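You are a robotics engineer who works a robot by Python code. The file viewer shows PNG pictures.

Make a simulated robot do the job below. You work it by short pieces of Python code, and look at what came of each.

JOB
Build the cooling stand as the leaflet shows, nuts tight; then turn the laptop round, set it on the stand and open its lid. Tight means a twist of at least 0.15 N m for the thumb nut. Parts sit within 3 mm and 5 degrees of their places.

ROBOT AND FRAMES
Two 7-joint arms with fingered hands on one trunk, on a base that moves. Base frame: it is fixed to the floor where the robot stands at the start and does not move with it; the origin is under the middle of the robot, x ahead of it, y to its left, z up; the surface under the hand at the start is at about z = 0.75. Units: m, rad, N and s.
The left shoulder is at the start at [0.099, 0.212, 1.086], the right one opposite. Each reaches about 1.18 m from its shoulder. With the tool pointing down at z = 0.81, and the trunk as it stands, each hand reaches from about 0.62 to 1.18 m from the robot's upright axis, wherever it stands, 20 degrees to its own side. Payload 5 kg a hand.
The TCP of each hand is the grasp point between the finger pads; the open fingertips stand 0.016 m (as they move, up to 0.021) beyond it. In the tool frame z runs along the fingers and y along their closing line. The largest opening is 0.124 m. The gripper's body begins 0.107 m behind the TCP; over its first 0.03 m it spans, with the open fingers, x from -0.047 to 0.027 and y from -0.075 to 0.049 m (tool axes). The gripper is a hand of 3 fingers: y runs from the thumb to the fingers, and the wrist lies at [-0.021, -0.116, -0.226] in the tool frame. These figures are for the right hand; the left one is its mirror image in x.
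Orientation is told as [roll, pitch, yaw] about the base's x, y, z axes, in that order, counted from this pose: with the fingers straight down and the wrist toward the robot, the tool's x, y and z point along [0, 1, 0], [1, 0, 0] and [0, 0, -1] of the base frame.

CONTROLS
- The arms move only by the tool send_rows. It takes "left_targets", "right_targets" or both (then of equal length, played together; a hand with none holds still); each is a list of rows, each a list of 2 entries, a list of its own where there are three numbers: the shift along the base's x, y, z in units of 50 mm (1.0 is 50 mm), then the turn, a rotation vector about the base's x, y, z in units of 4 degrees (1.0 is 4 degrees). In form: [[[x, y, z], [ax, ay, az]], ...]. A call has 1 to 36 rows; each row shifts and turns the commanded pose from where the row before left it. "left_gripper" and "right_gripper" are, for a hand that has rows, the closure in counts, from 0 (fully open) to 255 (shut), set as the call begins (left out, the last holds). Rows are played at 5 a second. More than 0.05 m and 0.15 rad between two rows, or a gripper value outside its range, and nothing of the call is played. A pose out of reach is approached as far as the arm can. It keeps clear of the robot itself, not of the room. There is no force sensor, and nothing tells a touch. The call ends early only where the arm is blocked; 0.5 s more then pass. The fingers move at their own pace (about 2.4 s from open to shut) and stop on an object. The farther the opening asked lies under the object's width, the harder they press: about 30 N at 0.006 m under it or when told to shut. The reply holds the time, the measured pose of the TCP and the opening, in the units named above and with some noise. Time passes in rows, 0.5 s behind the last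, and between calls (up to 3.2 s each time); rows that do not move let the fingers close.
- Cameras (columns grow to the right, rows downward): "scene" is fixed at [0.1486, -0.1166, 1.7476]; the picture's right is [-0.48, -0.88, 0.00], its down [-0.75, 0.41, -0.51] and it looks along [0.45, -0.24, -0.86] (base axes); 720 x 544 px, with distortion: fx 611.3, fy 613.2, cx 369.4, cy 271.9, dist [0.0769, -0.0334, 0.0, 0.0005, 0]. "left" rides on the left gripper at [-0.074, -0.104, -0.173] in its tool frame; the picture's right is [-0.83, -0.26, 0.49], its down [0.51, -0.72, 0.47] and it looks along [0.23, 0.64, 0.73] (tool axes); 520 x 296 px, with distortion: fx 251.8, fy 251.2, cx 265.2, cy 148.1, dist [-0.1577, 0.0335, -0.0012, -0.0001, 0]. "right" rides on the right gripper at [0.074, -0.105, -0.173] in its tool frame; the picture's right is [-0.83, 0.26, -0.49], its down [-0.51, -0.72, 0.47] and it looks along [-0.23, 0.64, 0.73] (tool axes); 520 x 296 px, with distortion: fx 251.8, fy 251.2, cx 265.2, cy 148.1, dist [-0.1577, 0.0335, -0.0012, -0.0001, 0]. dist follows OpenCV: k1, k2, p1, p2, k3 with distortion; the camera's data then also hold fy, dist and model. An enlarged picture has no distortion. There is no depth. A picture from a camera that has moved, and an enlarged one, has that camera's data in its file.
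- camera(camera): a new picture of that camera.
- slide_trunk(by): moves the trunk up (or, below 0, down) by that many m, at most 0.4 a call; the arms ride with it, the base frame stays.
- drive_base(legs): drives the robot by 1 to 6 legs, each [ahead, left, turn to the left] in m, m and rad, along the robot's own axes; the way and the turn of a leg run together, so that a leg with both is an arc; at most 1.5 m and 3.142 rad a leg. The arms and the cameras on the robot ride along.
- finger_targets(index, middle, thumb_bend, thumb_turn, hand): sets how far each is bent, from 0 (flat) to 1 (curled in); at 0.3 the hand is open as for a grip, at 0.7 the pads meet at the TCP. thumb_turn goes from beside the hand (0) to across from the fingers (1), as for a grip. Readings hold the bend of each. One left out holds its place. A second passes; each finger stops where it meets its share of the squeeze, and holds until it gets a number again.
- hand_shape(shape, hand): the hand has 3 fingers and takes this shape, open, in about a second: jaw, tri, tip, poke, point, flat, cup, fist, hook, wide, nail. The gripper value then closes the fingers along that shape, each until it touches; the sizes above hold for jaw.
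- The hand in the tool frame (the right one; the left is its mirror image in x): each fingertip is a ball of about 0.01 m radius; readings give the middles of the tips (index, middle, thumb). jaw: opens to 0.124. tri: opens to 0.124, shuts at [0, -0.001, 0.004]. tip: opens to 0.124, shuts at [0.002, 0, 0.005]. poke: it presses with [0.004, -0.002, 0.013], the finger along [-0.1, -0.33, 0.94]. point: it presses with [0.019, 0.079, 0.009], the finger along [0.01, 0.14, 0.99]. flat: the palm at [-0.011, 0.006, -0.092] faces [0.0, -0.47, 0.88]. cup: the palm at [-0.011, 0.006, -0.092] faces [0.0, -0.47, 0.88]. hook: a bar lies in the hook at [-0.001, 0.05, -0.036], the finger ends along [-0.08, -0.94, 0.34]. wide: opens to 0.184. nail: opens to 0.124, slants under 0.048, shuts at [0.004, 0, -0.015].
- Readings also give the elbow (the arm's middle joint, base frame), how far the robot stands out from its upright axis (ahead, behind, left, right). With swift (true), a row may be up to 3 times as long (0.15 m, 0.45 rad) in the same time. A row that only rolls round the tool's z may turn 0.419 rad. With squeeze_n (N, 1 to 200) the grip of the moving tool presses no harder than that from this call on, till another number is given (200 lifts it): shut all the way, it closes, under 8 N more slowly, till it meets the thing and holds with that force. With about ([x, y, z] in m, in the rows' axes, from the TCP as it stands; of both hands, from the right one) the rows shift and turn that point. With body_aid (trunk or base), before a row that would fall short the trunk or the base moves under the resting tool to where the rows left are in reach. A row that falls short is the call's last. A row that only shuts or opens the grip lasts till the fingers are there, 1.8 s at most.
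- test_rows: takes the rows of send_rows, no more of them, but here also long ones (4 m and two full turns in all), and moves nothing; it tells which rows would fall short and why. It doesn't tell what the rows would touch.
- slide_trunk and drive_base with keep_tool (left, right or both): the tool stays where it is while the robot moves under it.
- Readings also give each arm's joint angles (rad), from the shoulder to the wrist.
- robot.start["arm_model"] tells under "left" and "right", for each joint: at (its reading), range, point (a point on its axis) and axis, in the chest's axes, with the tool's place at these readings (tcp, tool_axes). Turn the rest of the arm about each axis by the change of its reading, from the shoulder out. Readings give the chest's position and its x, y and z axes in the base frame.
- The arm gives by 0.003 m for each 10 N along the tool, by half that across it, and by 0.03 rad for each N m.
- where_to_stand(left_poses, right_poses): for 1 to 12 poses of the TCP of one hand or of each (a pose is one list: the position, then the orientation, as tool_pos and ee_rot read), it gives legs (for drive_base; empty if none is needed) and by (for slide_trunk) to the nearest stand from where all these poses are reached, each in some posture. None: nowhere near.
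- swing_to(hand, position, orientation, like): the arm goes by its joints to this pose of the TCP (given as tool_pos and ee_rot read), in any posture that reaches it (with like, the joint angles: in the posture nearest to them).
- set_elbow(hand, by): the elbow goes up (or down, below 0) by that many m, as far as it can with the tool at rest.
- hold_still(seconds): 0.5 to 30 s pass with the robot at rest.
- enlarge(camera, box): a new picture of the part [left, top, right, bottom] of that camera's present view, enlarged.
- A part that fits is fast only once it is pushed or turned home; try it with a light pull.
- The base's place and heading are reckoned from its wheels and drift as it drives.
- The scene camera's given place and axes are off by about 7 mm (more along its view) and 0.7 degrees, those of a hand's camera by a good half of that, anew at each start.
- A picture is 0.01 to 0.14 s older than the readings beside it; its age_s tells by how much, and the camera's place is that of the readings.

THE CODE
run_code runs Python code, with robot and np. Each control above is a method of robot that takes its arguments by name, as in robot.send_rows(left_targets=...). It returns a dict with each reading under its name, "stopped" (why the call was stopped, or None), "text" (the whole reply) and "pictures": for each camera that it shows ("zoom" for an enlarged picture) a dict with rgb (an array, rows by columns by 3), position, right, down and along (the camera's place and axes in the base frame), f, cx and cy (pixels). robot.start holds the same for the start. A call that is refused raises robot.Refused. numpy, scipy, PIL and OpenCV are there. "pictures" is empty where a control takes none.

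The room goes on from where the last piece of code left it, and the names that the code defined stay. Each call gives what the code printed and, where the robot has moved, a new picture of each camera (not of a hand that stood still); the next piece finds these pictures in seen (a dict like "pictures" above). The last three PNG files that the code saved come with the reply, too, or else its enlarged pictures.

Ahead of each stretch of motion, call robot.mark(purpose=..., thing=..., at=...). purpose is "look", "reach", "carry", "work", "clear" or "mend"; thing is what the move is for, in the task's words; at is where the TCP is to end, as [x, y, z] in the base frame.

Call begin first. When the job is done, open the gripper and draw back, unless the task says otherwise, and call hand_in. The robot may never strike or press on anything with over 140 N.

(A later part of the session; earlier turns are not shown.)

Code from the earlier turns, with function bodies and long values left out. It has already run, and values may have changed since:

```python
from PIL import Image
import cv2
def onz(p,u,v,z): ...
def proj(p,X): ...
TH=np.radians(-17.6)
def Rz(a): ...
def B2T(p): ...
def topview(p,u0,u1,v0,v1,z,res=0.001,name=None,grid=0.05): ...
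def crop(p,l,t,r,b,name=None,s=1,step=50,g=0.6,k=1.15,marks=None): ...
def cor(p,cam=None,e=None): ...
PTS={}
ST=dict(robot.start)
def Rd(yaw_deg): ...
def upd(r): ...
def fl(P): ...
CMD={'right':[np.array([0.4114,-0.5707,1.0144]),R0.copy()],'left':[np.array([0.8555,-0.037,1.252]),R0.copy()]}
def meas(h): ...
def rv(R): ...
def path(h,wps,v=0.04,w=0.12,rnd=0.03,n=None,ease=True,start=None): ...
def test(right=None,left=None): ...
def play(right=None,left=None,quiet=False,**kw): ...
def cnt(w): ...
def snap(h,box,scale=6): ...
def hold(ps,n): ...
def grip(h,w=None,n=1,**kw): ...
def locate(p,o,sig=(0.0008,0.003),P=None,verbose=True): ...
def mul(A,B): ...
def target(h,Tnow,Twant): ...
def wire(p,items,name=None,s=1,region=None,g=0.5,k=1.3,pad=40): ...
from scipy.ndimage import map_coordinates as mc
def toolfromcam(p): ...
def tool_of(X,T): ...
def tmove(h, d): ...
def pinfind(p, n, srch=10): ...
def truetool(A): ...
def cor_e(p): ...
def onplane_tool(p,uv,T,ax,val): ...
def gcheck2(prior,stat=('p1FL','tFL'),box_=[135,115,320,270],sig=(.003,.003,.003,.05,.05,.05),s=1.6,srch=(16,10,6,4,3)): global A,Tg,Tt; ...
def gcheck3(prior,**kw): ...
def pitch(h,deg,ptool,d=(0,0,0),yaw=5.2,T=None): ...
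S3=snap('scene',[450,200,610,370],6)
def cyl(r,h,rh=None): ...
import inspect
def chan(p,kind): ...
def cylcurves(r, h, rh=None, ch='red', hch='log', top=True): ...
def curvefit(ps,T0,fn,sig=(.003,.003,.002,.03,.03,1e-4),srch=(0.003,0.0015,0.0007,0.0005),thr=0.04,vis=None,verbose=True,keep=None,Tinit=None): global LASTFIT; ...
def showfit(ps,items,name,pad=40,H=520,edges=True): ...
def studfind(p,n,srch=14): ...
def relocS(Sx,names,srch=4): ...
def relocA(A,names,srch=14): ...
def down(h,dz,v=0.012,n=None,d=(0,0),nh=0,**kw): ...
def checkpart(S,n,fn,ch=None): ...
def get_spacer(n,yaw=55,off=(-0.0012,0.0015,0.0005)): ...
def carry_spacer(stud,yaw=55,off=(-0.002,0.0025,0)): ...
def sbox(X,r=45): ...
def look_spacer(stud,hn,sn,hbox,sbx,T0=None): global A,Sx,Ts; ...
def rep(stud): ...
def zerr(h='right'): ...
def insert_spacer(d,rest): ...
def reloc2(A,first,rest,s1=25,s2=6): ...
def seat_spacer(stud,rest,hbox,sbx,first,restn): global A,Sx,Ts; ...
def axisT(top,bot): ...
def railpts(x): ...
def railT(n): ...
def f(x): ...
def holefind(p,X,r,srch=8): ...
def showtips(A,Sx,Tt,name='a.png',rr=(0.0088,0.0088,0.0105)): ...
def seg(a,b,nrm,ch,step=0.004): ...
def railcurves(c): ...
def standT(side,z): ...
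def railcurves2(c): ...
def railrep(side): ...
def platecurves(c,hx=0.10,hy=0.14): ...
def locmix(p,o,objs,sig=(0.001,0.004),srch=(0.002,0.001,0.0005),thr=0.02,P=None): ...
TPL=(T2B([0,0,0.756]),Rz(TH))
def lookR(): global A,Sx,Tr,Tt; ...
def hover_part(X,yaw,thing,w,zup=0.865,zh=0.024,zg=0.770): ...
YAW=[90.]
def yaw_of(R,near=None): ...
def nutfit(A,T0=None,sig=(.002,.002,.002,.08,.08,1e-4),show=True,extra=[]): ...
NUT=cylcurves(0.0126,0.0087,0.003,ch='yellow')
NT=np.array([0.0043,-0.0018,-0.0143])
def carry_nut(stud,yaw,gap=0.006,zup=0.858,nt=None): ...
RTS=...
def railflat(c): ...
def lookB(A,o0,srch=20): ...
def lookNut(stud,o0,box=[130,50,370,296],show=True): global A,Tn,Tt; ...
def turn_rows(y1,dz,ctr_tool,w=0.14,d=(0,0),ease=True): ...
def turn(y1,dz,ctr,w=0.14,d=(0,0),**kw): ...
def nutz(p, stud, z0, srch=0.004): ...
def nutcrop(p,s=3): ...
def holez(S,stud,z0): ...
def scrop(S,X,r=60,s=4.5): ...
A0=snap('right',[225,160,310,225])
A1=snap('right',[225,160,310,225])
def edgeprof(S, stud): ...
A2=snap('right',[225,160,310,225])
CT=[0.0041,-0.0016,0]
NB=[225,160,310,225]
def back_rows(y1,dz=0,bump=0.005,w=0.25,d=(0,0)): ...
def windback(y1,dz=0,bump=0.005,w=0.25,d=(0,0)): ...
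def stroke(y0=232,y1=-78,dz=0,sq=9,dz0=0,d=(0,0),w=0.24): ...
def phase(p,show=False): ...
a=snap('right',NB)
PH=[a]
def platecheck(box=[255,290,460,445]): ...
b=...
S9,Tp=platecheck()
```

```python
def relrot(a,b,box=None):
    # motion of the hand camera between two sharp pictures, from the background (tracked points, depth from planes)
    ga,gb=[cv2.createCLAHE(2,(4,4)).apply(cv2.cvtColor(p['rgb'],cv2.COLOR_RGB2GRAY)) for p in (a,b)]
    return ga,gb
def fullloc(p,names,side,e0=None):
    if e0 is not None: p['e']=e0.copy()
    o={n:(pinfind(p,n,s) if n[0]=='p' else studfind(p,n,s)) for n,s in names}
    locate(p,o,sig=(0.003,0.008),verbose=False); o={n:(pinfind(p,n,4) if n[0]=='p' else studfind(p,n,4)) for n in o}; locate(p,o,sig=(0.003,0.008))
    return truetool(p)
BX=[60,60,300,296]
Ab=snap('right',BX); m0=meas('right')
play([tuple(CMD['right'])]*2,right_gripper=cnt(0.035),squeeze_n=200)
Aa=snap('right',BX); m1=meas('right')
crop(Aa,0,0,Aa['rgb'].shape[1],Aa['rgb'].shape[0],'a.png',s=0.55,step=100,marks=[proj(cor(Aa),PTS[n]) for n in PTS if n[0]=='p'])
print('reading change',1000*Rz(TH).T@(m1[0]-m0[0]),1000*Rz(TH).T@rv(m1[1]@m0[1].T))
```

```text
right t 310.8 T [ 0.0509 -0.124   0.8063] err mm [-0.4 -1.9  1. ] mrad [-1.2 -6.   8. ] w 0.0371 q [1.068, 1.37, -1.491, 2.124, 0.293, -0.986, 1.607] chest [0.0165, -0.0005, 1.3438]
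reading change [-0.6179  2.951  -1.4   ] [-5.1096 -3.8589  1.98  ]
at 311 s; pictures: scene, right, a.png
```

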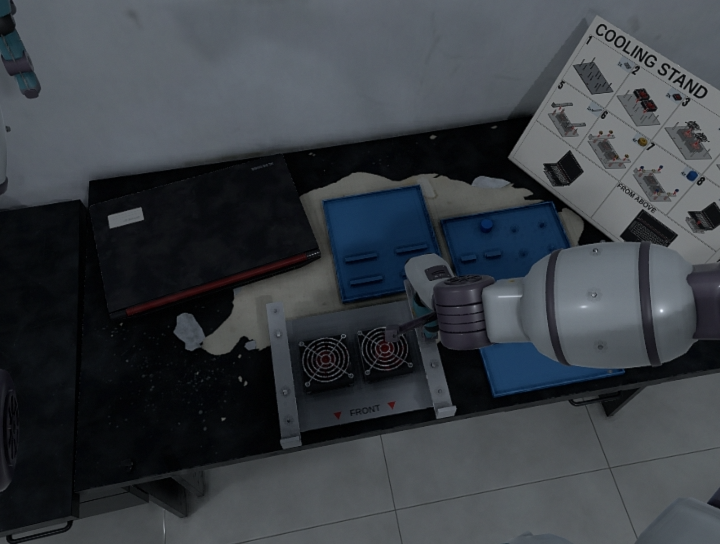

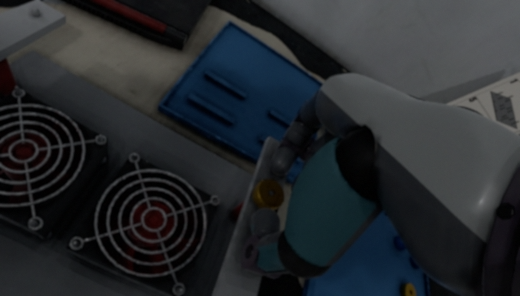

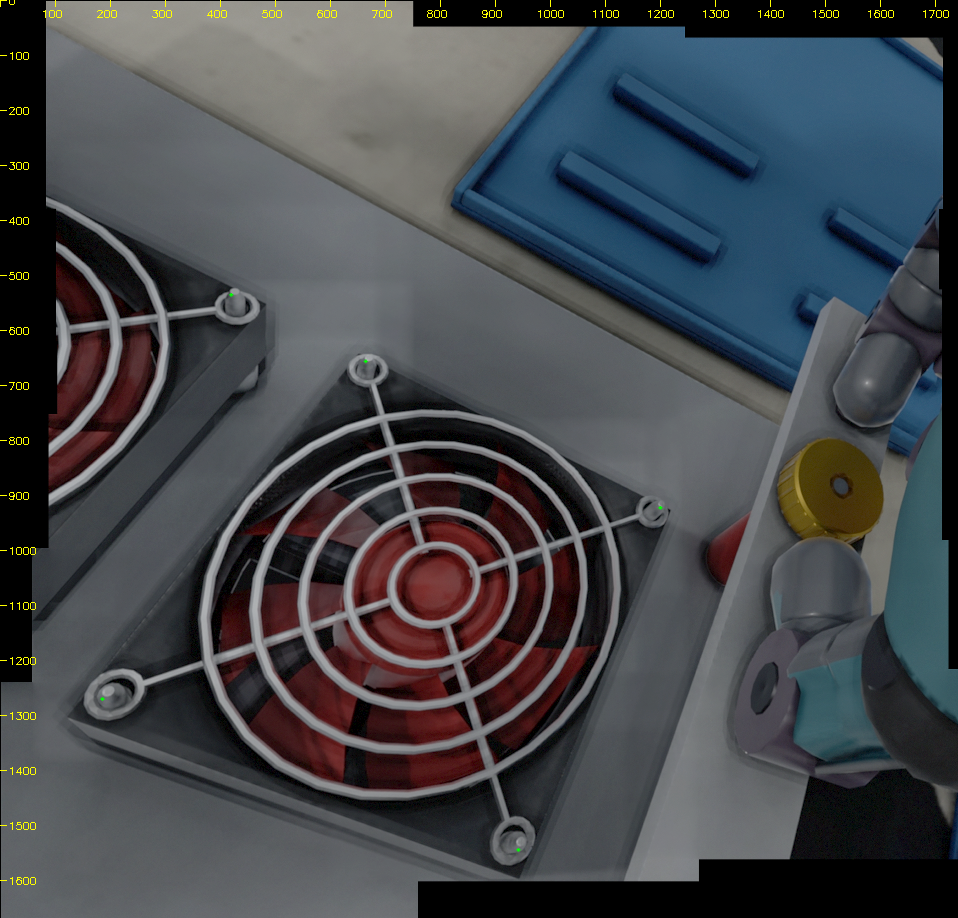

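```python
NM=[('p2FR',20),('p2BR',12),('p2FL',20),('p2BL',14),('p1BR',14)]
Ta=fullloc(Aa,NM,'R'); 
Ab.pop('e',None); o={'p2FR':pinfind(Ab,'p2FR',30),'p2FL':pinfind(Ab,'p2FL',30)}; locate(Ab,o,sig=(0.003,0.008))
Tb=fullloc(Ab,[(n,10) for n,_ in NM],'R',Ab['e'])
print('true change',1000*Rz(TH).T@(Ta[0]-Tb[0]),1000*Rz(TH).T@rv(Ta[1]@Tb[1].T))
print('true - cmd',1000*Rz(TH).T@(Ta[0]-CMD['right'][0]),1000*Rz(TH).T@rv(Ta[1]@CMD['right'][1].T))
Tn=nutz(Aa,'tBR',0.8205); print(1000*tool_of(Tn[0],Ta),phase(Aa))
```

```text
view e [-0.0003  0.0006 -0.0014 -0.0003  0.0022 -0.0011] res px {'p2FR': 0.4, 'p2BR': 0.3, 'p2FL': 0.2, 'p2BL': 0.8, 'p1BR': 0.5}
view e [ 0.0011  0.0005 -0.0007  0.0006 -0.0006 -0.0035] res px {'p2FR': 0.0, 'p2FL': 0.0}
view e [ 0.0007  0.0004 -0.0009  0.0006  0.0013 -0.0047] res px {'p2FR': 0.2, 'p2BR': 0.2, 'p2FL': 0.1, 'p2BL': 0.6, 'p1BR': 0.4}
true change [-0.5934  3.902  -1.4133] [-5.3035 -1.9805 -1.4967]
true - cmd [ 0.1792 -1.4556  2.2664] [-3.9768 -7.2205  6.8916]
fit T [ 0.0503 -0.1201  0.8206] rot deg [ 0.    0.01 -0.  ] n [74] med res px 0.87
[  3.3716  -1.2284 -13.0988] (np.float64(-0.5), np.float64(3.61), array([  3.5,  -1.6, -13.6]))
at 311 s; pictures: none, as the robot has not moved
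```

```python
def wphase(p):
    ph,mag,x=phase(p); y=Rz(TH).T@p['tool'][1][:,1]; return 'world phase %.1f (hand yaw %.1f, mag %.1f) nut in tool %s'%((ph+np.degrees(np.arctan2(y[1],y[0])))%15,np.degrees(np.arctan2(y[1],y[0])),mag,x)
print([wphase(p) for p in PH[1:]+[Aa]])
windback(115,-0.0008)
print(wphase(snap('right',NB)))
play([tuple(CMD['right'])]*2,right_gripper=255,squeeze_n=30); PH=[snap('right',NB)]; print(wphase(PH[-1]),ST['right_fingertips'])
for y in (105,95,85):
    turn(y,0,CT,w=0.12); b=snap('right',NB); print(wphase(b)); PH.append(b)
Image.fromarray(np.hstack([nutcrop(p,1.5) for p in PH[-4:]])).save('a.png')
```

```text
['world phase 10.5 (hand yaw 40.6, mag 4.0) nut in tool [  4.6  -3.1 -14.1]', 'world phase 5.0 (hand yaw 34.4, mag 4.0) nut in tool [  5.   -3.2 -14.1]', 'world phase 13.3 (hand yaw 22.5, mag 4.0) nut in tool [  5.3  -3.3 -14. ]', 'world phase 12.7 (hand yaw 10.4, mag 3.9) nut in tool [  7.6  -3.3 -14.2]', 'world phase 12.5 (hand yaw -1.7, mag 3.7) nut in tool [  8.1  -3.3 -14.3]', 'world phase 13.0 (hand yaw -1.5, mag 3.6) nut in tool [  3.5  -1.6 -13.6]']
right t 313.9 T [ 0.0526 -0.1171  0.8047] err mm [-0.3 -2.3  0.2] mrad [ 6.8  2.1 -0. ] w 0.034 q [1.26, 1.251, -1.51, 1.637, 2.089, -1.016, -1.653] chest [0.016, -0.0006, 1.3442]
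world phase 12.2 (hand yaw 115.0, mag 3.8) nut in tool [  3.5  -1.9 -14.2]
right t 319.4 T [ 0.054  -0.1161  0.8056] err mm [ 1.1 -1.3  1.1] mrad [ 9.9  2.4 -3. ] w 0.0198 q [1.258, 1.251, -1.51, 1.635, 2.094, -1.014, -1.651] chest [0.0166, -0.0004, 1.3442]
world phase 13.3 (hand yaw 114.8, mag 4.1) nut in tool [  4.7  -2.4 -14.1] [[0.0059, 0.0192, -0.0144], [-0.0122, -0.0022, -0.0708], [0.0029, -0.0223, -0.0174]]
right t 320.7 T [ 0.0539 -0.1167  0.8056] err mm [ 0.5 -1.3  1.1] mrad [7.5 3.  3.5] w 0.0184 q [1.237, 1.288, -1.503, 1.674, 2.091, -0.901, -1.52] chest [0.0167, -0.0003, 1.3441]
tips [[0.0046, 0.0186, -0.0139], [-0.0122, -0.0022, -0.0708], [0.0007, -0.0204, -0.0175]]
world phase 13.4 (hand yaw 105.2, mag 4.3) nut in tool [  4.4  -2.1 -14. ]
right t 321.7 T [ 0.055  -0.1172  0.8048] err mm [ 1.2 -1.1  0.3] mrad [8.7 3.8 4. ] w 0.0166 q [1.257, 1.323, -1.55, 1.717, 2.086, -0.766, -1.382] chest [0.0166, -0.0007, 1.3441]
tips [[0.0053, 0.0176, -0.0142], [-0.0122, -0.0022, -0.0708], [-0.0014, -0.0211, -0.0173]]
world phase 13.5 (hand yaw 95.2, mag 4.3) nut in tool [  4.8  -2.2 -14.3]
right t 322.8 T [ 0.0559 -0.1186  0.8058] err mm [ 1.8 -1.8  1.3] mrad [5.2 1.6 4.6] w 0.0165 q [1.246, 1.356, -1.56, 1.765, 2.025, -0.641, -1.199] chest [0.0168, -0.0006, 1.344]
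tips [[0.0082, 0.0182, -0.0144], [-0.0122, -0.0022, -0.0708], [-0.0014, -0.0211, -0.0173]]
world phase 12.7 (hand yaw 85.3, mag 4.1) nut in tool [  6.1  -2.1 -14.3]
at 323 s; pictures: scene, right, a.png
```

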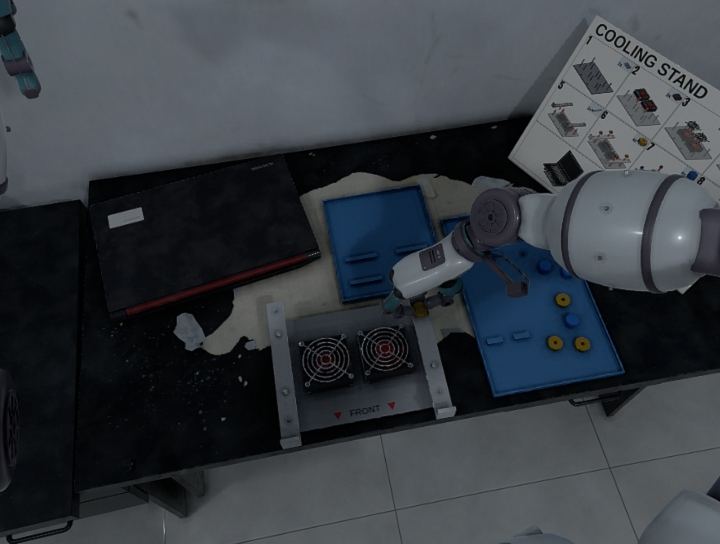

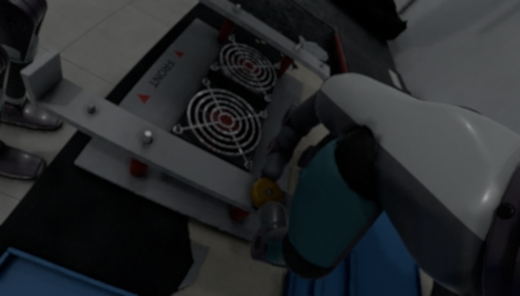

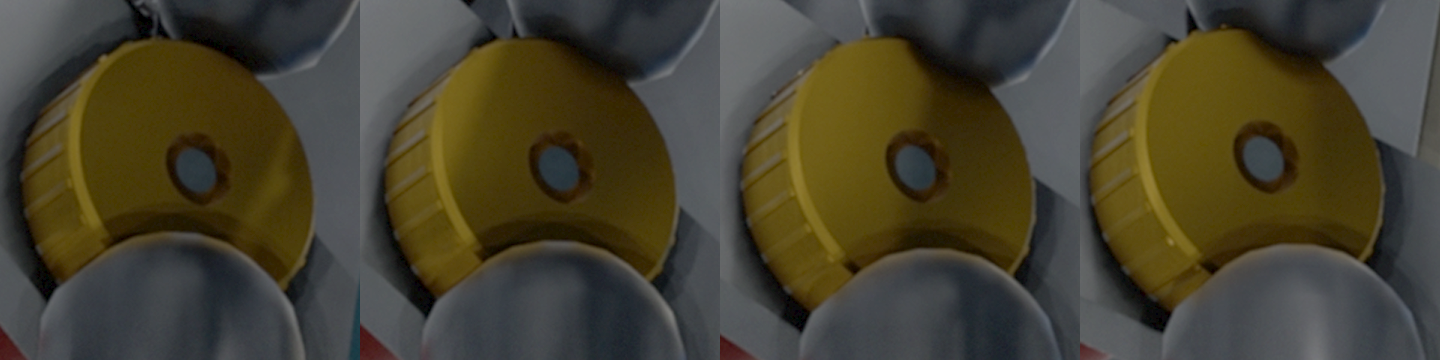

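```python
play([tuple(CMD['right'])],quiet=True,right_gripper=cnt(0.035),squeeze_n=200)
C=CMD['right'][0]+CMD['right'][1]@np.array(CT); print(B2T(C)); CBR=C.copy()
CT3=np.array([0.0,0.0015,0])
Rw=Rd(104); YAW[0]=104
play(path('right',[(C+[0,0,0.015]-CMD['right'][1]@np.array(CT),CMD['right'][1]),(np.r_[C[:2],0.845]-Rw@CT3,Rw)],v=0.015,rnd=0.005))
upd(robot.hand_shape(shape='tri',hand='right'))
grip('right',0.035,1)
play(path('right',[(np.r_[C[:2],0.8255]-Rw@CT3,Rw)],v=0.008))
A=snap('right',[90,40,330,250]); o=lookB(A,['tFR','p2FR','p2FL'],14); locmix(A,o,[(RTS['R'],railflat),(TPL,platecurves)],sig=(0.0015,0.004)); Tt=truetool(A); print(B2T(Tt[0]))
print('nut in tool',1000*tool_of(np.r_[PTS['tBR'][:2],0.8203],Tt)); crop(A,700,500,1600,1300,'a.png',s=1,step=100)
```

```text
[ 0.0499 -0.118   0.8045]
right t 325.6 T [ 0.051  -0.1219  0.8456] err mm [ 0.7 -2.4  0.6] mrad [ 6.8 -2.4  0.9] w 0.0363 q [1.278, 1.344, -1.491, 1.745, 2.077, -0.922, -1.457] chest [0.0164, -0.0006, 1.3441]
right t 328.8 T [ 0.051  -0.1219  0.8452] err mm [ 0.7 -2.4  0.2] mrad [ 4.4 -1.   6.9] w 0.0326 q [1.279, 1.34, -1.491, 1.742, 2.077, -0.929, -1.461] chest [0.0164, -0.0006, 1.3441]
tips [[0.0127, 0.0277, 0.0052], [-0.0125, 0.0272, 0.0043], [-0.0006, -0.0276, 0.0044]] bend [0.58, 0.59, 0.6, 1.0]
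right t 330.1 T [ 0.0495 -0.1215  0.8261] err mm [-0.8 -2.1  0.6] mrad [ 4.4 -1.   6.9] w 0.0319 q [1.283, 1.321, -1.536, 1.716, 2.091, -0.897, -1.491] chest [0.0159, -0.0003, 1.3461]
e [-0.0009 -0.0013  0.0017  0.0015  0.0043 -0.0044] n 209 med px 0.82 pts [ 1.2  1.3 -0.4 -1.7 -0.5 -1.8]
[ 0.0498 -0.1207  0.826 ]
nut in tool [-0.5238  0.4105  5.7248]
at 330 s; pictures: scene, right, a.png
```

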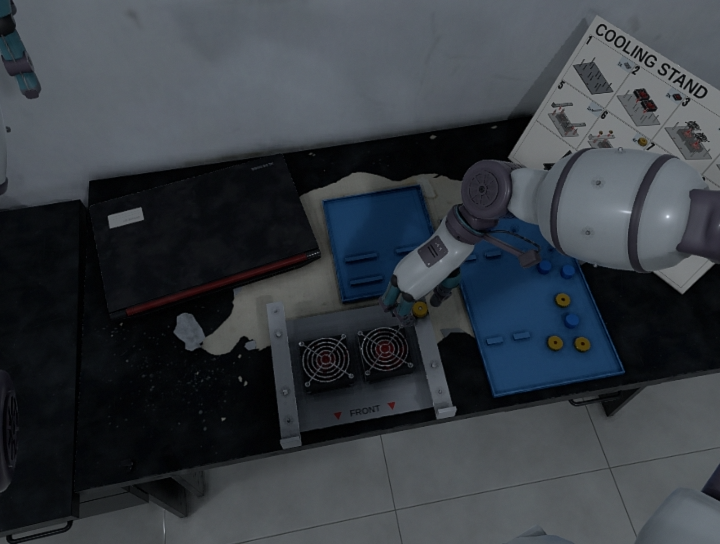

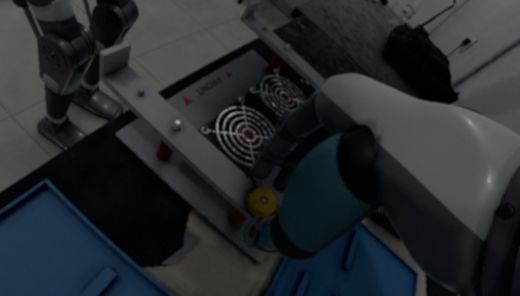

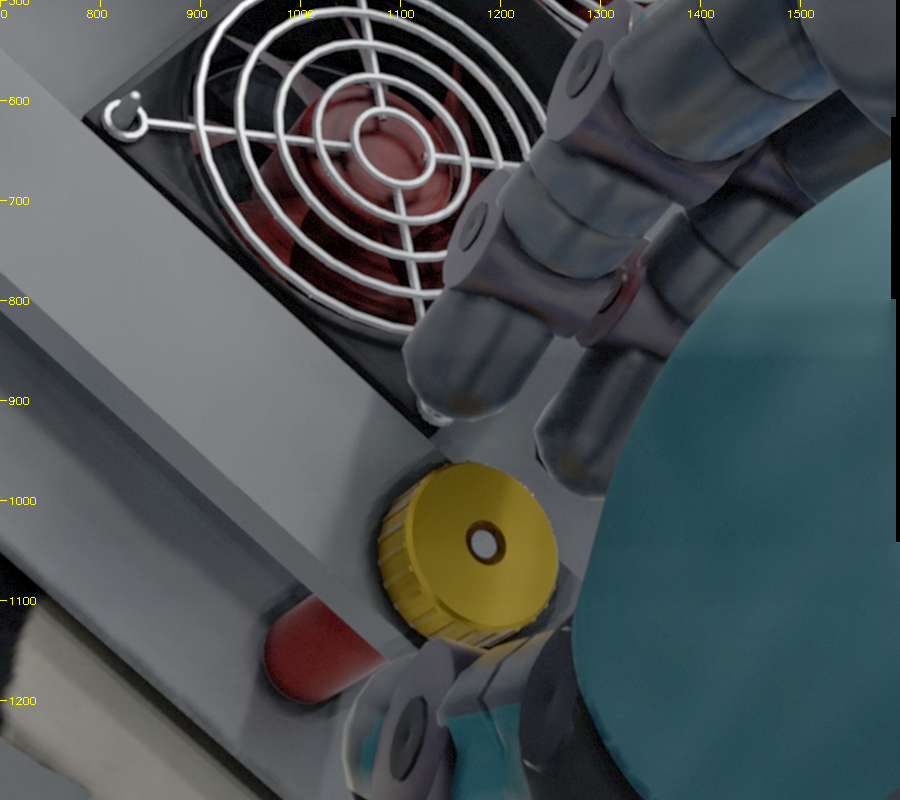

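```python
PH_SRC=inspect.getsource(phase).replace("def phase(p,show=False):","def phase(p,show=False):").replace("[0.0046,-0.0022,-0.0145]","NPOS").replace("np.arange(-12,52,0.5)","np.arange(*NARC,0.5)"); exec(PH_SRC)
NPOS=[-0.0005,0.0004,0.0057]; NARC=(-15,45)
print(wphase(A))
play([tmove('right',[0.0003,-0.0005,-0.0013])])
play([tuple(CMD['right'])],right_gripper=255,squeeze_n=30); NPOS=[-0.0003,0.001,0.0044]
PH=[snap('right',NB)]; print(wphase(PH[-1]),ST['right_fingertips'])
for y in (94,84,76):
    turn(y,0,CT3,w=0.12); b=snap('right',NB); print(wphase(b)); PH.append(b)
def nutcrop3(p,s=1.5):
    c=proj(cor(p),truetool(p)[0]+truetool(p)[1]@[0,0.001,0.007]); return crop(p,c[0]-120,c[1]-120,c[0]+120,c[1]+120,None,s=s,step=0)
Image.fromarray(np.hstack([nutcrop3(p) for p in PH[-4:]])).save('a.png')
S9,Tp=platecheck()
```

```text
world phase 12.3 (hand yaw 104.4, mag 3.4) nut in tool [-0.2  0.7  5.8]
right t 330.8 T [ 0.0506 -0.1219  0.8248] err mm [ 0.  -2.   0.6] mrad [4.1 0.  6.9] w 0.0319 q [1.279, 1.321, -1.534, 1.712, 2.091, -0.899, -1.494] chest [0.0159, -0.0004, 1.3461]
right t 332.2 T [ 0.0512 -0.1218  0.8258] err mm [ 0.6 -1.9  1.6] mrad [9.  1.2 1.9] w 0.0154 q [1.278, 1.321, -1.532, 1.71, 2.098, -0.895, -1.497] chest [0.016, -0.0005, 1.3462]
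world phase 14.0 (hand yaw 104.1, mag 3.5) nut in tool [1.8 1.5 4.4] [[0.0122, 0.0202, 0.0063], [-0.0129, 0.015, 0.0041], [-0.0005, -0.0171, 0.0028]]
right t 333.3 T [ 0.0525 -0.1211  0.8295] err mm [ 2.2 -1.1  5.3] mrad [ 8.5 -6.4  6.5] w 0.0095 q [1.264, 1.358, -1.532, 1.758, 2.066, -0.773, -1.344] chest [0.0146, -0.0001, 1.3458]
tips [[0.013, 0.0152, 0.0049], [-0.014, 0.0091, 0.0024], [-0.004, -0.0056, -0.0004]]
world phase 9.7 (hand yaw 94.4, mag 0.1) nut in tool [-1.1 -0.3  4.4]
right t 334.4 T [ 0.0514 -0.1206  0.8297] err mm [ 1.4 -0.6  5.5] mrad [11.6 -4.2  7. ] w 0.008 q [1.251, 1.391, -1.539, 1.808, 2.009, -0.649, -1.157] chest [0.0151, -0.0003, 1.3457]
tips [[0.0131, 0.0119, 0.0046], [-0.0144, 0.0104, 0.0023], [-0.0049, -0.0057, -0.0001]]
world phase 14.3 (hand yaw 84.4, mag 1.2) nut in tool [0.3 2.3 4.4]
right t 335.4 T [ 0.0521 -0.1204  0.8289] err mm [ 2.3 -0.4  4.7] mrad [10.2 -4.6  2.6] w 0.0076 q [1.246, 1.414, -1.553, 1.848, 1.916, -0.55, -0.967] chest [0.0148, 0.0002, 1.3457]
tips [[0.0122, 0.0096, 0.0032], [-0.0144, 0.0104, 0.0023], [-0.0076, -0.0052, -0.0003]]
world phase 12.1 (hand yaw 76.2, mag 1.6) nut in tool [-0.1  1.5  4.4]
fit T [-0.0006  0.0001  0.756 ] rot deg [ 0.   -0.   -0.18] n [132] med res px 0.28
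at 335 s; pictures: scene, right, a.png
```

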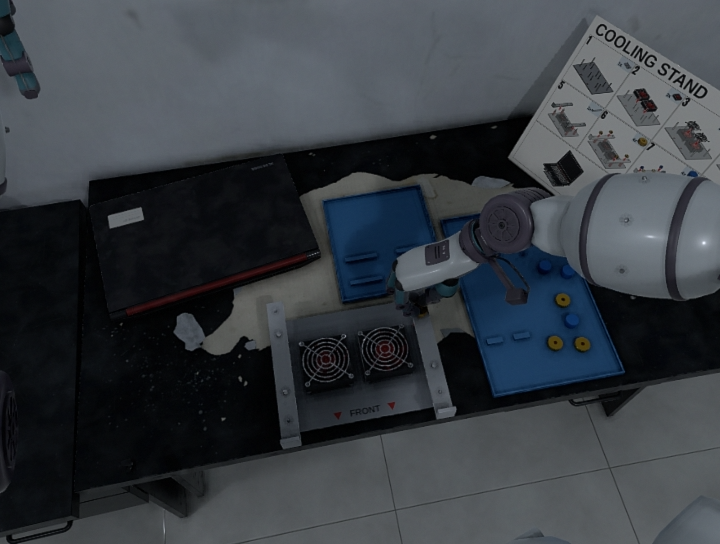

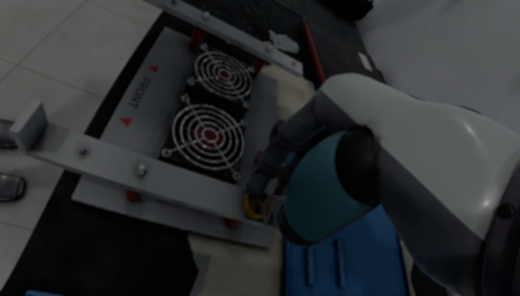

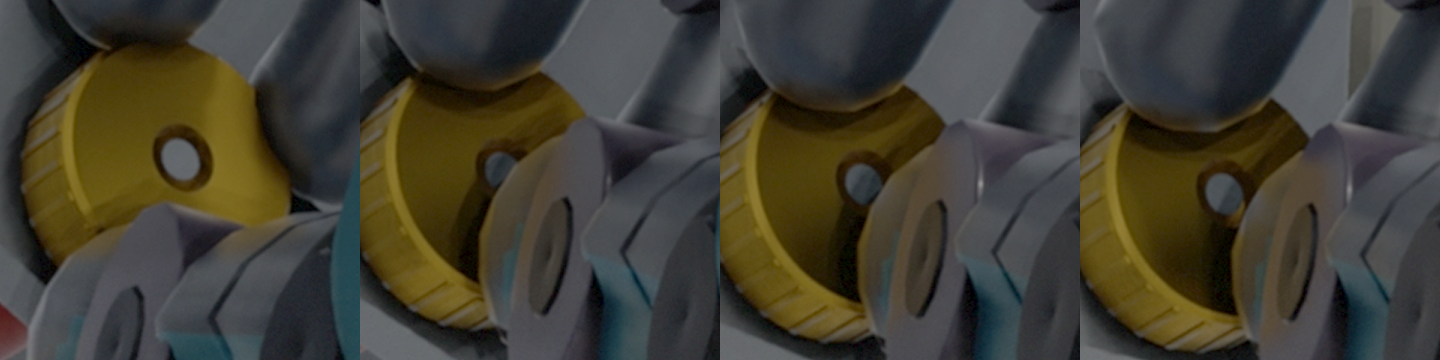

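```python
play([tmove('right',[0,0,0.002])],right_gripper=cnt(0.036),squeeze_n=200)
play([tuple(CMD['right'])])
A=snap('right',NB); NPOS=[-0.0003,0.001,0.006]; print(wphase(A))
S9=snap('scene',[255,290,460,445])
Tp=curvefit([S9],TPL,platecurves,sig=(.003,.003,1e-4,1e-4,1e-4,.03),thr=0.02,srch=(0.003,0.002,0.001,0.0005))
print({n:(studfind(S9,n,5)-proj(cor(S9),PTS[n])).round(1) for n in ['tBL','tFL','tFR','tBR']})
Image.fromarray(np.hstack([nutcrop3(A,2.25),scrop(S9,PTS['tBR'])])).save('a.png')
```

```text
right t 336.1 T [ 0.05   -0.123   0.8261] err mm [ 0.1 -3.  -0.1] mrad [5.3 0.7 1.6] w 0.0289 q [1.244, 1.415, -1.557, 1.854, 1.902, -0.548, -0.955] chest [0.0149, -0.0006, 1.3453]
right t 336.5 T [ 0.0504 -0.1224  0.8275] err mm [ 0.6 -2.4  1.3] mrad [ 2.4 -2.7  2.6] w 0.0352 q [1.244, 1.415, -1.557, 1.852, 1.902, -0.55, -0.953] chest [0.0151, -0.0004, 1.3456]
world phase 11.7 (hand yaw 76.2, mag 3.5) nut in tool [1.2 1.1 6.3]
fit T [-0.0006  0.0001  0.756 ] rot deg [-0.   -0.   -0.17] n [130] med res px 0.26
{'tBL': array([1.5, 0. ]), 'tFL': array([0.5, 0.5]), 'tFR': array([1.5, 4. ]), 'tBR': array([2.2, 2.5])}
at 337 s; pictures: scene, right, a.png
```

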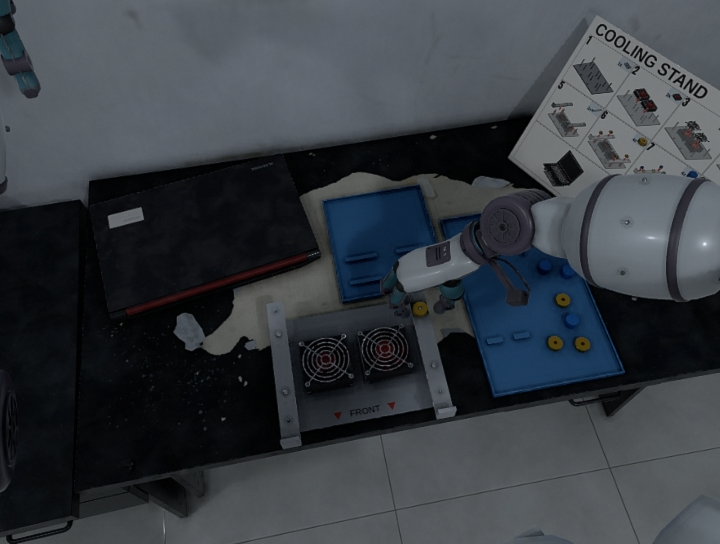

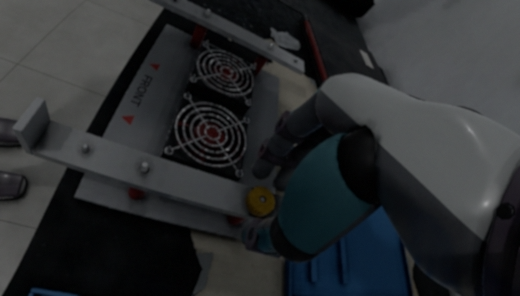

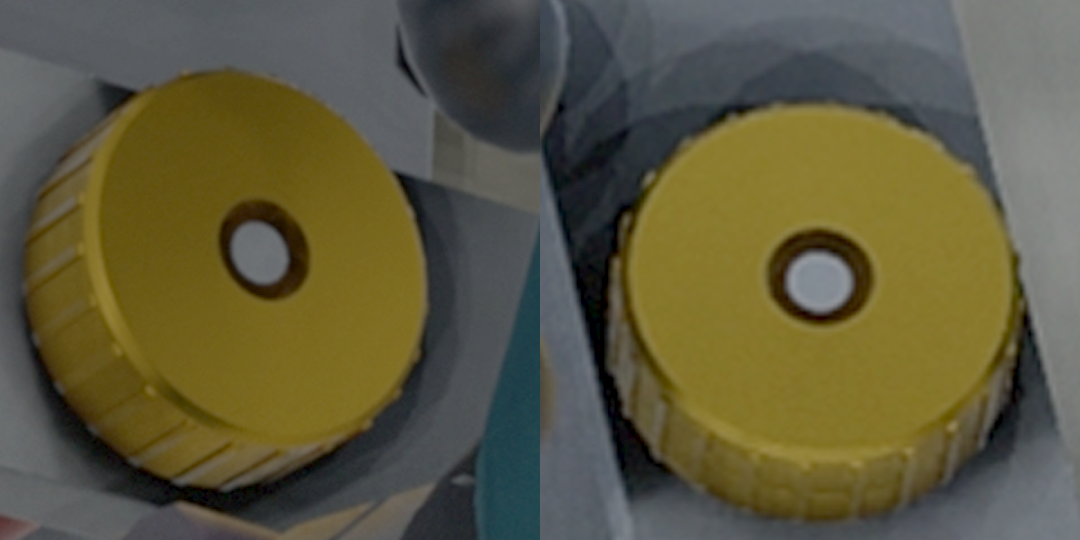

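```python
def update_stand(S,names,srch=5):
    global TPL,RTS
    q=cor(S); X=np.array([PTS[n] for n in names]); Y=np.array([onz(q,*studfind(S,n,srch),PTS[n][2]) for n in names])
    a,b=X.mean(0),Y.mean(0); x,y=(X-a)[:,:2],(Y-b)[:,:2]; th=np.arctan2((x[:,0]*y[:,1]-x[:,1]*y[:,0]).sum(),(x*y).sum()); D=(b-Rz(th)@a,Rz(th))
    print('shift mm',(1000*Rz(TH).T@(b-a)).round(2),'deg',np.degrees(th).round(3),'res',(1000*np.linalg.norm((X@D[1].T+D[0])-Y,axis=1)).round(2))
    for n in PTS:
        if n[0] in 'pt' or (n[0]=='g' and len(n)==3): PTS[n]=D[0]+D[1]@PTS[n]
    TPL=mul(D,TPL); RTS={s:mul(D,T) for s,T in RTS.items()}
update_stand(S9,['tBL','tFL','tFR','tBR'])
S6=snap('scene',[520,250,600,360])
for n in ['n2','n3','n4']: print(n,(holefind(S6,PTS[n],0.003,5)-proj(cor(S6),PTS[n])).round(1))
def lane(n,yaw,others):
    y=Rz(TH+np.radians(yaw))@[1,0,0]; best=1
    for m in others:
        d=(PTS[m]-PTS[n])*[1,1,0]; s=np.clip(d@y,-0.058,0.047); best=min(best,np.linalg.norm(d-s*y)-0.012-0.013)
    return round(best*1000)
for n,oth in (('n2',['n3','n4','c2','c3','c4']),('n3',['n4','c4']),('n4',['c4'])):
    print(n,{y:lane(n,y,oth) for y in range(40,260,10)})
wire(S6,[((PTS[n],Rz(TH)),cyl(0.0126,0.0095,0.003),(0,255,0)) for n in ['n2','n3','n4']],'a.png',s=1.5)
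topview(cor(S3),-0.10,0.26,-0.48,-0.2,0.759,res=0.0005,name='b.png',grid=0.02)
```

```text
shift mm [-0.58 -0.27  0.  ] deg -0.211 res [0.07 0.04 0.17 0.14]
n2 [ 0.  -0.5]
n3 [ 0.  -0.5]
n4 [ 0.  -0.8]
n2 {40: 2, 50: 7, 60: 11, 70: 14, 80: 16, 90: 16, 100: 16, 110: 14, 120: 8, 130: -1, 140: -11, 150: -21, 160: -17, 170: -18, 180: -25, 190: -18, 200: -11, 210: -4, 220: 2, 230: 7, 240: 11, 250: 14}
n3 {40: 2, 50: -4, 60: -12, 70: -20, 80: -22, 90: -14, 100: -7, 110: -6, 120: -15, 130: -25, 140: -16, 150: -7, 160: 2, 170: 10, 180: 16, 190: 17, 200: 13, 210: 8, 220: 2, 230: -4, 240: -12, 250: -20}
n4 {40: 2, 50: 8, 60: 13, 70: 17, 80: 19, 90: 21, 100: 20, 110: 19, 120: 16, 130: 12, 140: 7, 150: 1, 160: -6, 170: -14, 180: -22, 190: -20, 200: -12, 210: -5, 220: 2, 230: 8, 240: 13, 250: 17}
at 337 s; pictures: a.png, b.png
```

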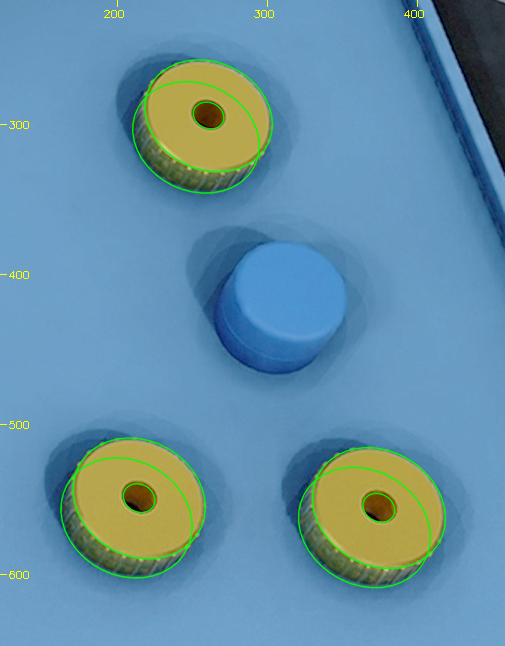

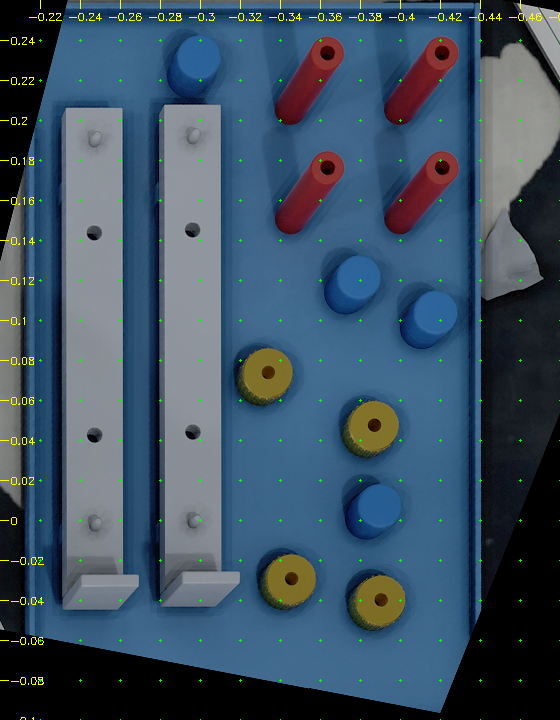

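```python
NUT=cylcurves(0.0126,0.0093,0.003,ch='yellow')
robot.mark(purpose='clear',thing='thumb nut',at=fl(CMD['right'][0]+[0,0,0.03]))
play(path('right',[tmove('right',[0,0,0.028])],v=0.016))
upd(robot.hand_shape(shape='nail',hand='right'))
NG=np.array([0.0037,-0.0005,0])
def go_nut(n,yaw,zup=0.852,rise=False):
    P0,Rn=CMD['right']; Rw=Rd(yaw); y0=yaw_of(Rn); G=np.r_[PTS[n][:2],0.7485]-Rw@NG+Rz(TH)@[0,0.0018,0]
    robot.mark(purpose='reach',thing='thumb nut',at=fl(G))
    d=(G-P0)*[1,1,0]; d/=np.linalg.norm(d); wp=[]
    a=np.r_[P0[:2],zup]
    if rise: wp.append((a-[0,0,0.006],Rn)); a=a+0.025*d+[0,0,0.004]
    b=np.r_[G[:2],zup-0.015]-0.03*d; m=max(2,int(abs(yaw-y0)//70)+1)
    wp+=[(a+(b-a)*k/m+[0,0,0.008*(0<k<m)],Rd(y0+(yaw-y0)*(0.04+0.88*k/m))) for k in range(0 if rise else 1,m+1)]+[(G+[0,0,0.048],Rw),(G+[0,0,0.026],Rw)]
    ps=path('right',wp,v=0.03,w=0.135,rnd=0.014)
    print(len(ps),test(ps)[:60]); ps=hold(ps,1)
    for i in range(0,len(ps),36): play(ps[i:i+36],right_gripper=cnt(0.036),squeeze_n=200)
    YAW[0]=yaw
def see_nut(n,others=()):
    global A,Tt
    A=snap('right',[100,110,330,296])
    o={m:holefind(A,PTS[m],0.003,20) for m in (n,)+tuple(others)}; locate(A,o,sig=(0.0015,0.004)); Tt=truetool(A)
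    print('tool',B2T(Tt[0]),'tips',ST['right_fingertips'],'nut in tool',(1000*tool_of(PTS[n],Tt)).round(1))
    wire(A,[((PTS[m],Rz(TH)),cyl(0.0126,0.0093,0.003),(0,255,0)) for m in o],'a.png',s=0.8,region=[200,0,1600,1150])
go_nut('n2',95)
see_nut('n2',('n3','n4'))
```

```text
right t 337.7 T [ 0.0508 -0.1228  0.8539] err mm [ 1.  -2.8 -0.3] mrad [ 2.4 -2.7  2.6] w 0.0349 q [1.265, 1.445, -1.531, 1.888, 1.887, -0.586, -0.916] chest [0.0165, -0.0009, 1.3463]
12 every row is in reach
right fingertips at the last pose, as 
right t 341.8 T [ 0.049  -0.384   0.7761] err mm [-0.2 -1.8  1.6] mrad [3.5 5.3 6. ] w 0.0363 q [1.136, 1.449, -1.578, 1.302, 2.482, -1.025, -2.025] chest [0.0142, 0.0, 1.3471]
view e [-0.0007 -0.0015 -0.0021 -0.0031 -0.0011 -0.0005] res px {'n2': 0.6, 'n3': 1.1, 'n4': 1.1}
tool [ 0.0488 -0.3855  0.7767] tips [[0.0042, 0.0281, -0.0149], [-0.0131, -0.0042, -0.057], [0.0027, -0.0284, -0.0163]] nut in tool [ 3.1  0.9 13.1]
at 342 s; pictures: scene, right, a.png
```

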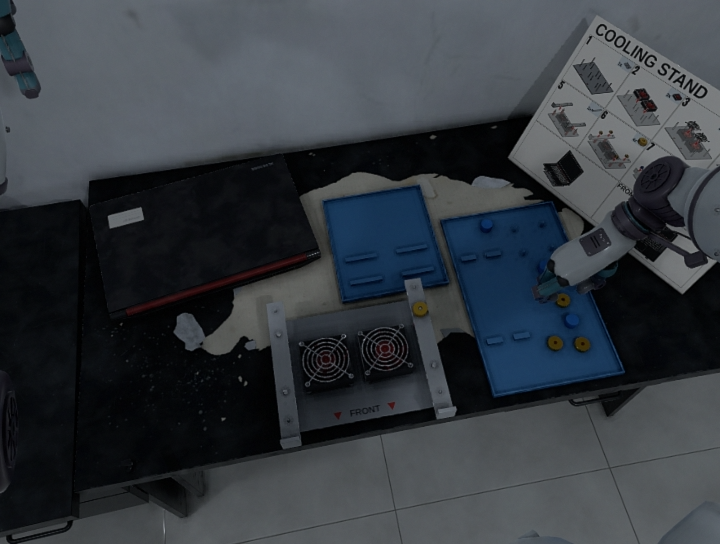

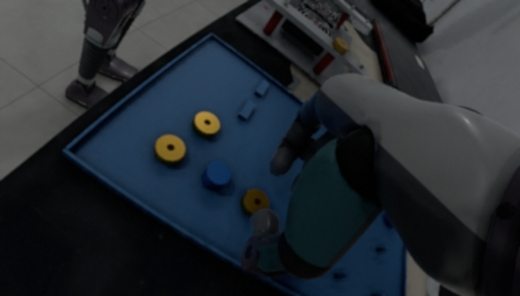

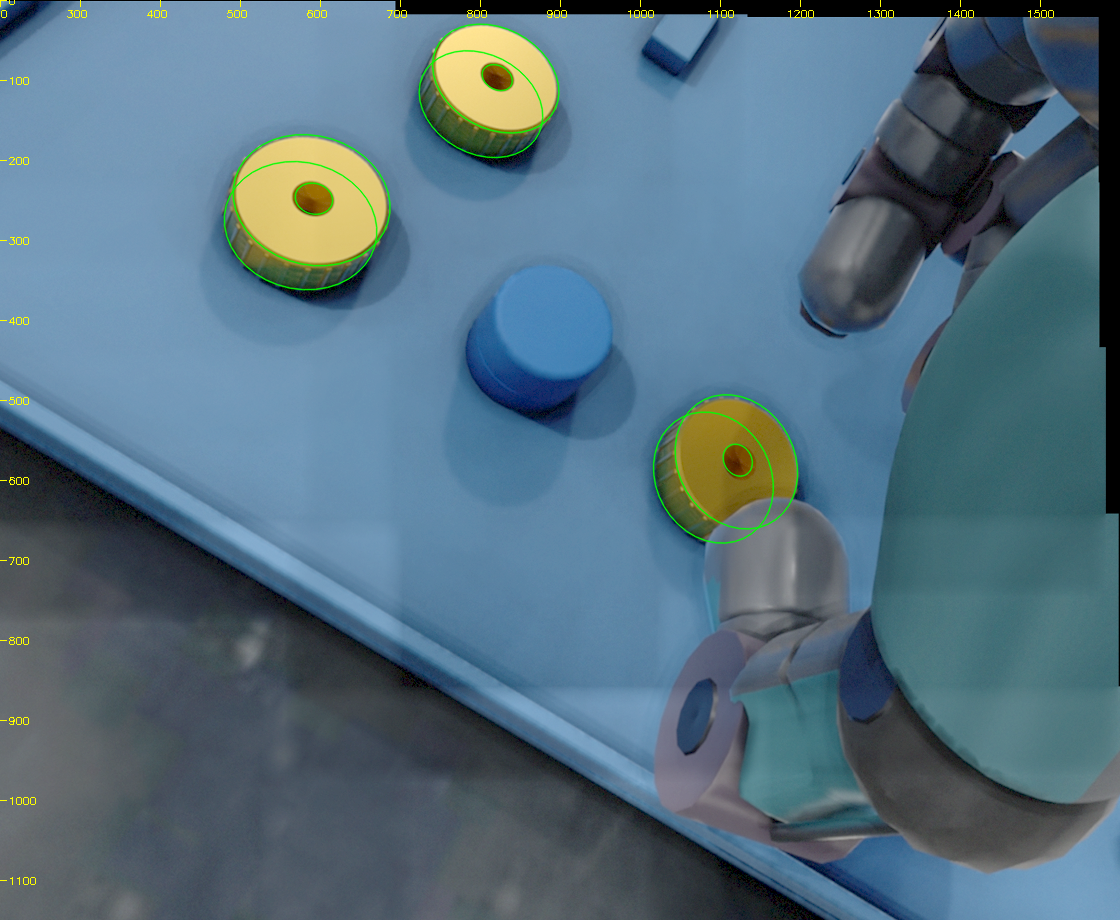

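```python
def pick_nut(n,stud):
    global A,Tt,Tn
    Rw=Rd(YAW[0]); Tw=(np.r_[PTS[n][:2],0.7472]-Rw@NG,Rw); G=target('right',Tt,Tw); z0=zerr()
    play(hold(path('right',[(G[0]+[0,0,0.015],G[1]),G],v=0.009,rnd=0.002),1)); print('z err before',round(z0,1))
    if meas('right')[0][2]>0.7503: print('too high'); return False
    play([tuple(CMD['right'])],right_gripper=255,squeeze_n=6); print(ST['right_fingertips'])
    robot.mark(purpose='carry',thing='thumb nut',at=fl(PTS[stud]+[0,0,-0.011]))
    play(path('right',[tmove('right',[0,0,0.026])],n=4)); print(ST['right_fingertips'])
    A=snap('right',NB); Tt=truetool(A); Tn=nutfit(A,(Tt[0]+Tt[1]@NT,Rz(TH)),sig=(.002,.002,.0007,.05,.05,1e-4))
    return True
pick_nut('n2','tFR')
for y0,y1 in ((260,-100),(255,-105)):
    Pz=PTS['tFR']+[0,0,-0.012]
    ps=[(CMD['right'][0]+[0,0,0.06],Rd(95)),(Pz+[0,0,0.04],Rd(150)),(Pz+[0,0,0.02],Rd(210))]+[(Pz-Rd(y)@np.array(CT),Rd(y)) for y in np.linspace(y0,y1,19)]
    print(y0,y1,test(ps)[:250])
```

```text
right t 343.1 T [ 0.0503 -0.3835  0.7477] err mm [ 0.7 -2.7  2.7] mrad [4.2 0.5 1.6] w 0.0365 q [1.093, 1.412, -1.576, 1.258, 2.515, -0.993, -2.066] chest [0.0153, 0.0015, 1.3478]
z err before 1.6
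right t 343.8 T [ 0.0503 -0.3832  0.7478] err mm [ 0.7 -2.5  2.8] mrad [2.2 0.3 2.6] w 0.0289 q [1.094, 1.412, -1.576, 1.262, 2.513, -0.991, -2.063] chest [0.0155, 0.0014, 1.3477]
[[0.0048, 0.0212, -0.0142], [-0.0131, -0.0042, -0.057], [0.0035, -0.0239, -0.0165]]
right t 345.1 T [ 0.0493 -0.3835  0.7719] err mm [-0.3 -2.7  0.9] mrad [1.  2.2 7.6] w 0.0082 q [1.108, 1.449, -1.557, 1.306, 2.485, -1.005, -2.028] chest [0.0163, 0.0, 1.3474]
[[0.006, 0.0121, -0.0141], [-0.0131, -0.0042, -0.057], [0.0031, -0.0169, -0.0164]]
fit T [ 0.0469 -0.3855  0.7857] rot deg [-0.01  0.07  0.  ] n [5] med res px 0.14
nut in tool mm [  3.1  -1.7 -14.4] axis in tool deg [-0.3  0.1]
260 -100 every row is in reach
right fingertips at the last pose, as now bent (base frame): [[0.417, -0.395, 0.823], [0.407, -0.373, 0.866], [0.425, -0.372, 0.826]]
255 -105 right hand would fall short: row 22 (row 22: joint 6, 7 at its end (1 is at the shoulder); short by 0.002 m and 0.122 rad; another posture of the arm reaches the last pose; with body_aid the robot looks for a place from which the rows are in reach)
r
at 345 s; pictures: scene, right, a.png
```

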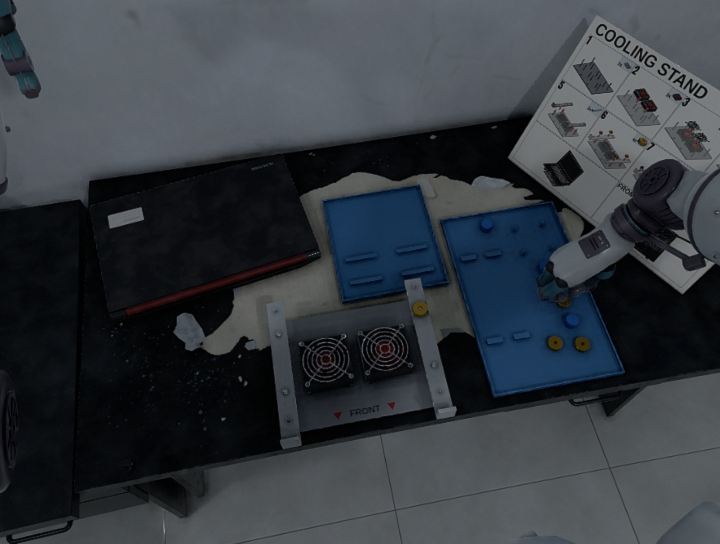

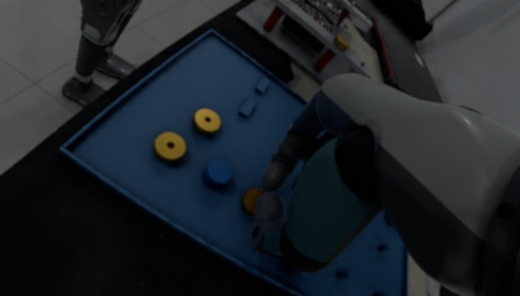

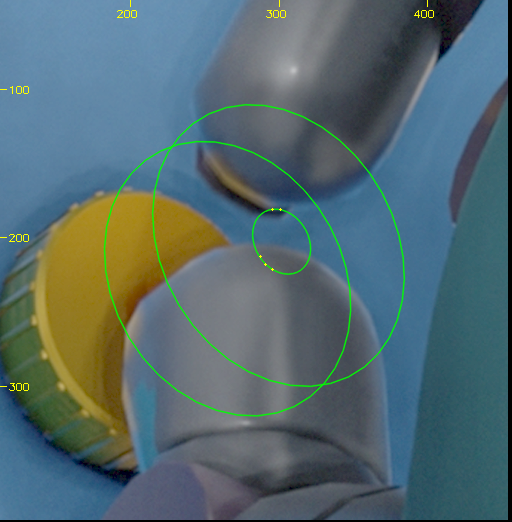

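```python
robot.mark(purpose='mend',thing='thumb nut',at=fl(PTS['n2']))
def wait_open(w):
    play([tuple(CMD['right'])],quiet=True,right_gripper=cnt(w),squeeze_n=200)
    for k in range(3):
        if abs(ST['right_grip_width']-w)<0.003: break
        play([tuple(CMD['right'])],quiet=True)
def shut(sq,wmax=0.0215,n=1):
    play([tuple(CMD['right'])]*n,quiet=True,right_gripper=255,squeeze_n=sq)
    for k in range(3):
        if ST['right_grip_width']<wmax: break
        play([tuple(CMD['right'])]*2,quiet=True)
    print('shut t',ST['time_s'],'w',ST['right_grip_width'],ST['right_fingertips'])
wait_open(0.036)
A=snap('right',[100,110,330,296]); o={m:holefind(A,PTS[m],0.003,20) for m in ('n3','n4')}; locate(A,o,sig=(0.0015,0.004)); Tt=truetool(A)
Tn=curvefit([A],(PTS['n2'].copy(),Rz(TH)),NUT,sig=(.004,.004,1e-4,1e-3,1e-3,1e-4),srch=(0.003,0.002,0.001,0.0005),thr=0.03); print(B2T(PTS['n2']))
showfit([A],[(Tn,cyl(0.0126,0.0093,0.003),(0,255,0))],'a.png',pad=100)
```

```text
view e [-0.0006  0.0001  0.0004 -0.0005 -0.0012 -0.0002] res px {'n3': 0.2, 'n4': 0.1}
fit T [ 0.045  -0.3864  0.7636] rot deg [-0.01  0.    0.  ] n [61] med res px 1.0
[ 0.0456 -0.3849  0.7637]
at 346 s; pictures: scene, right, a.png
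```

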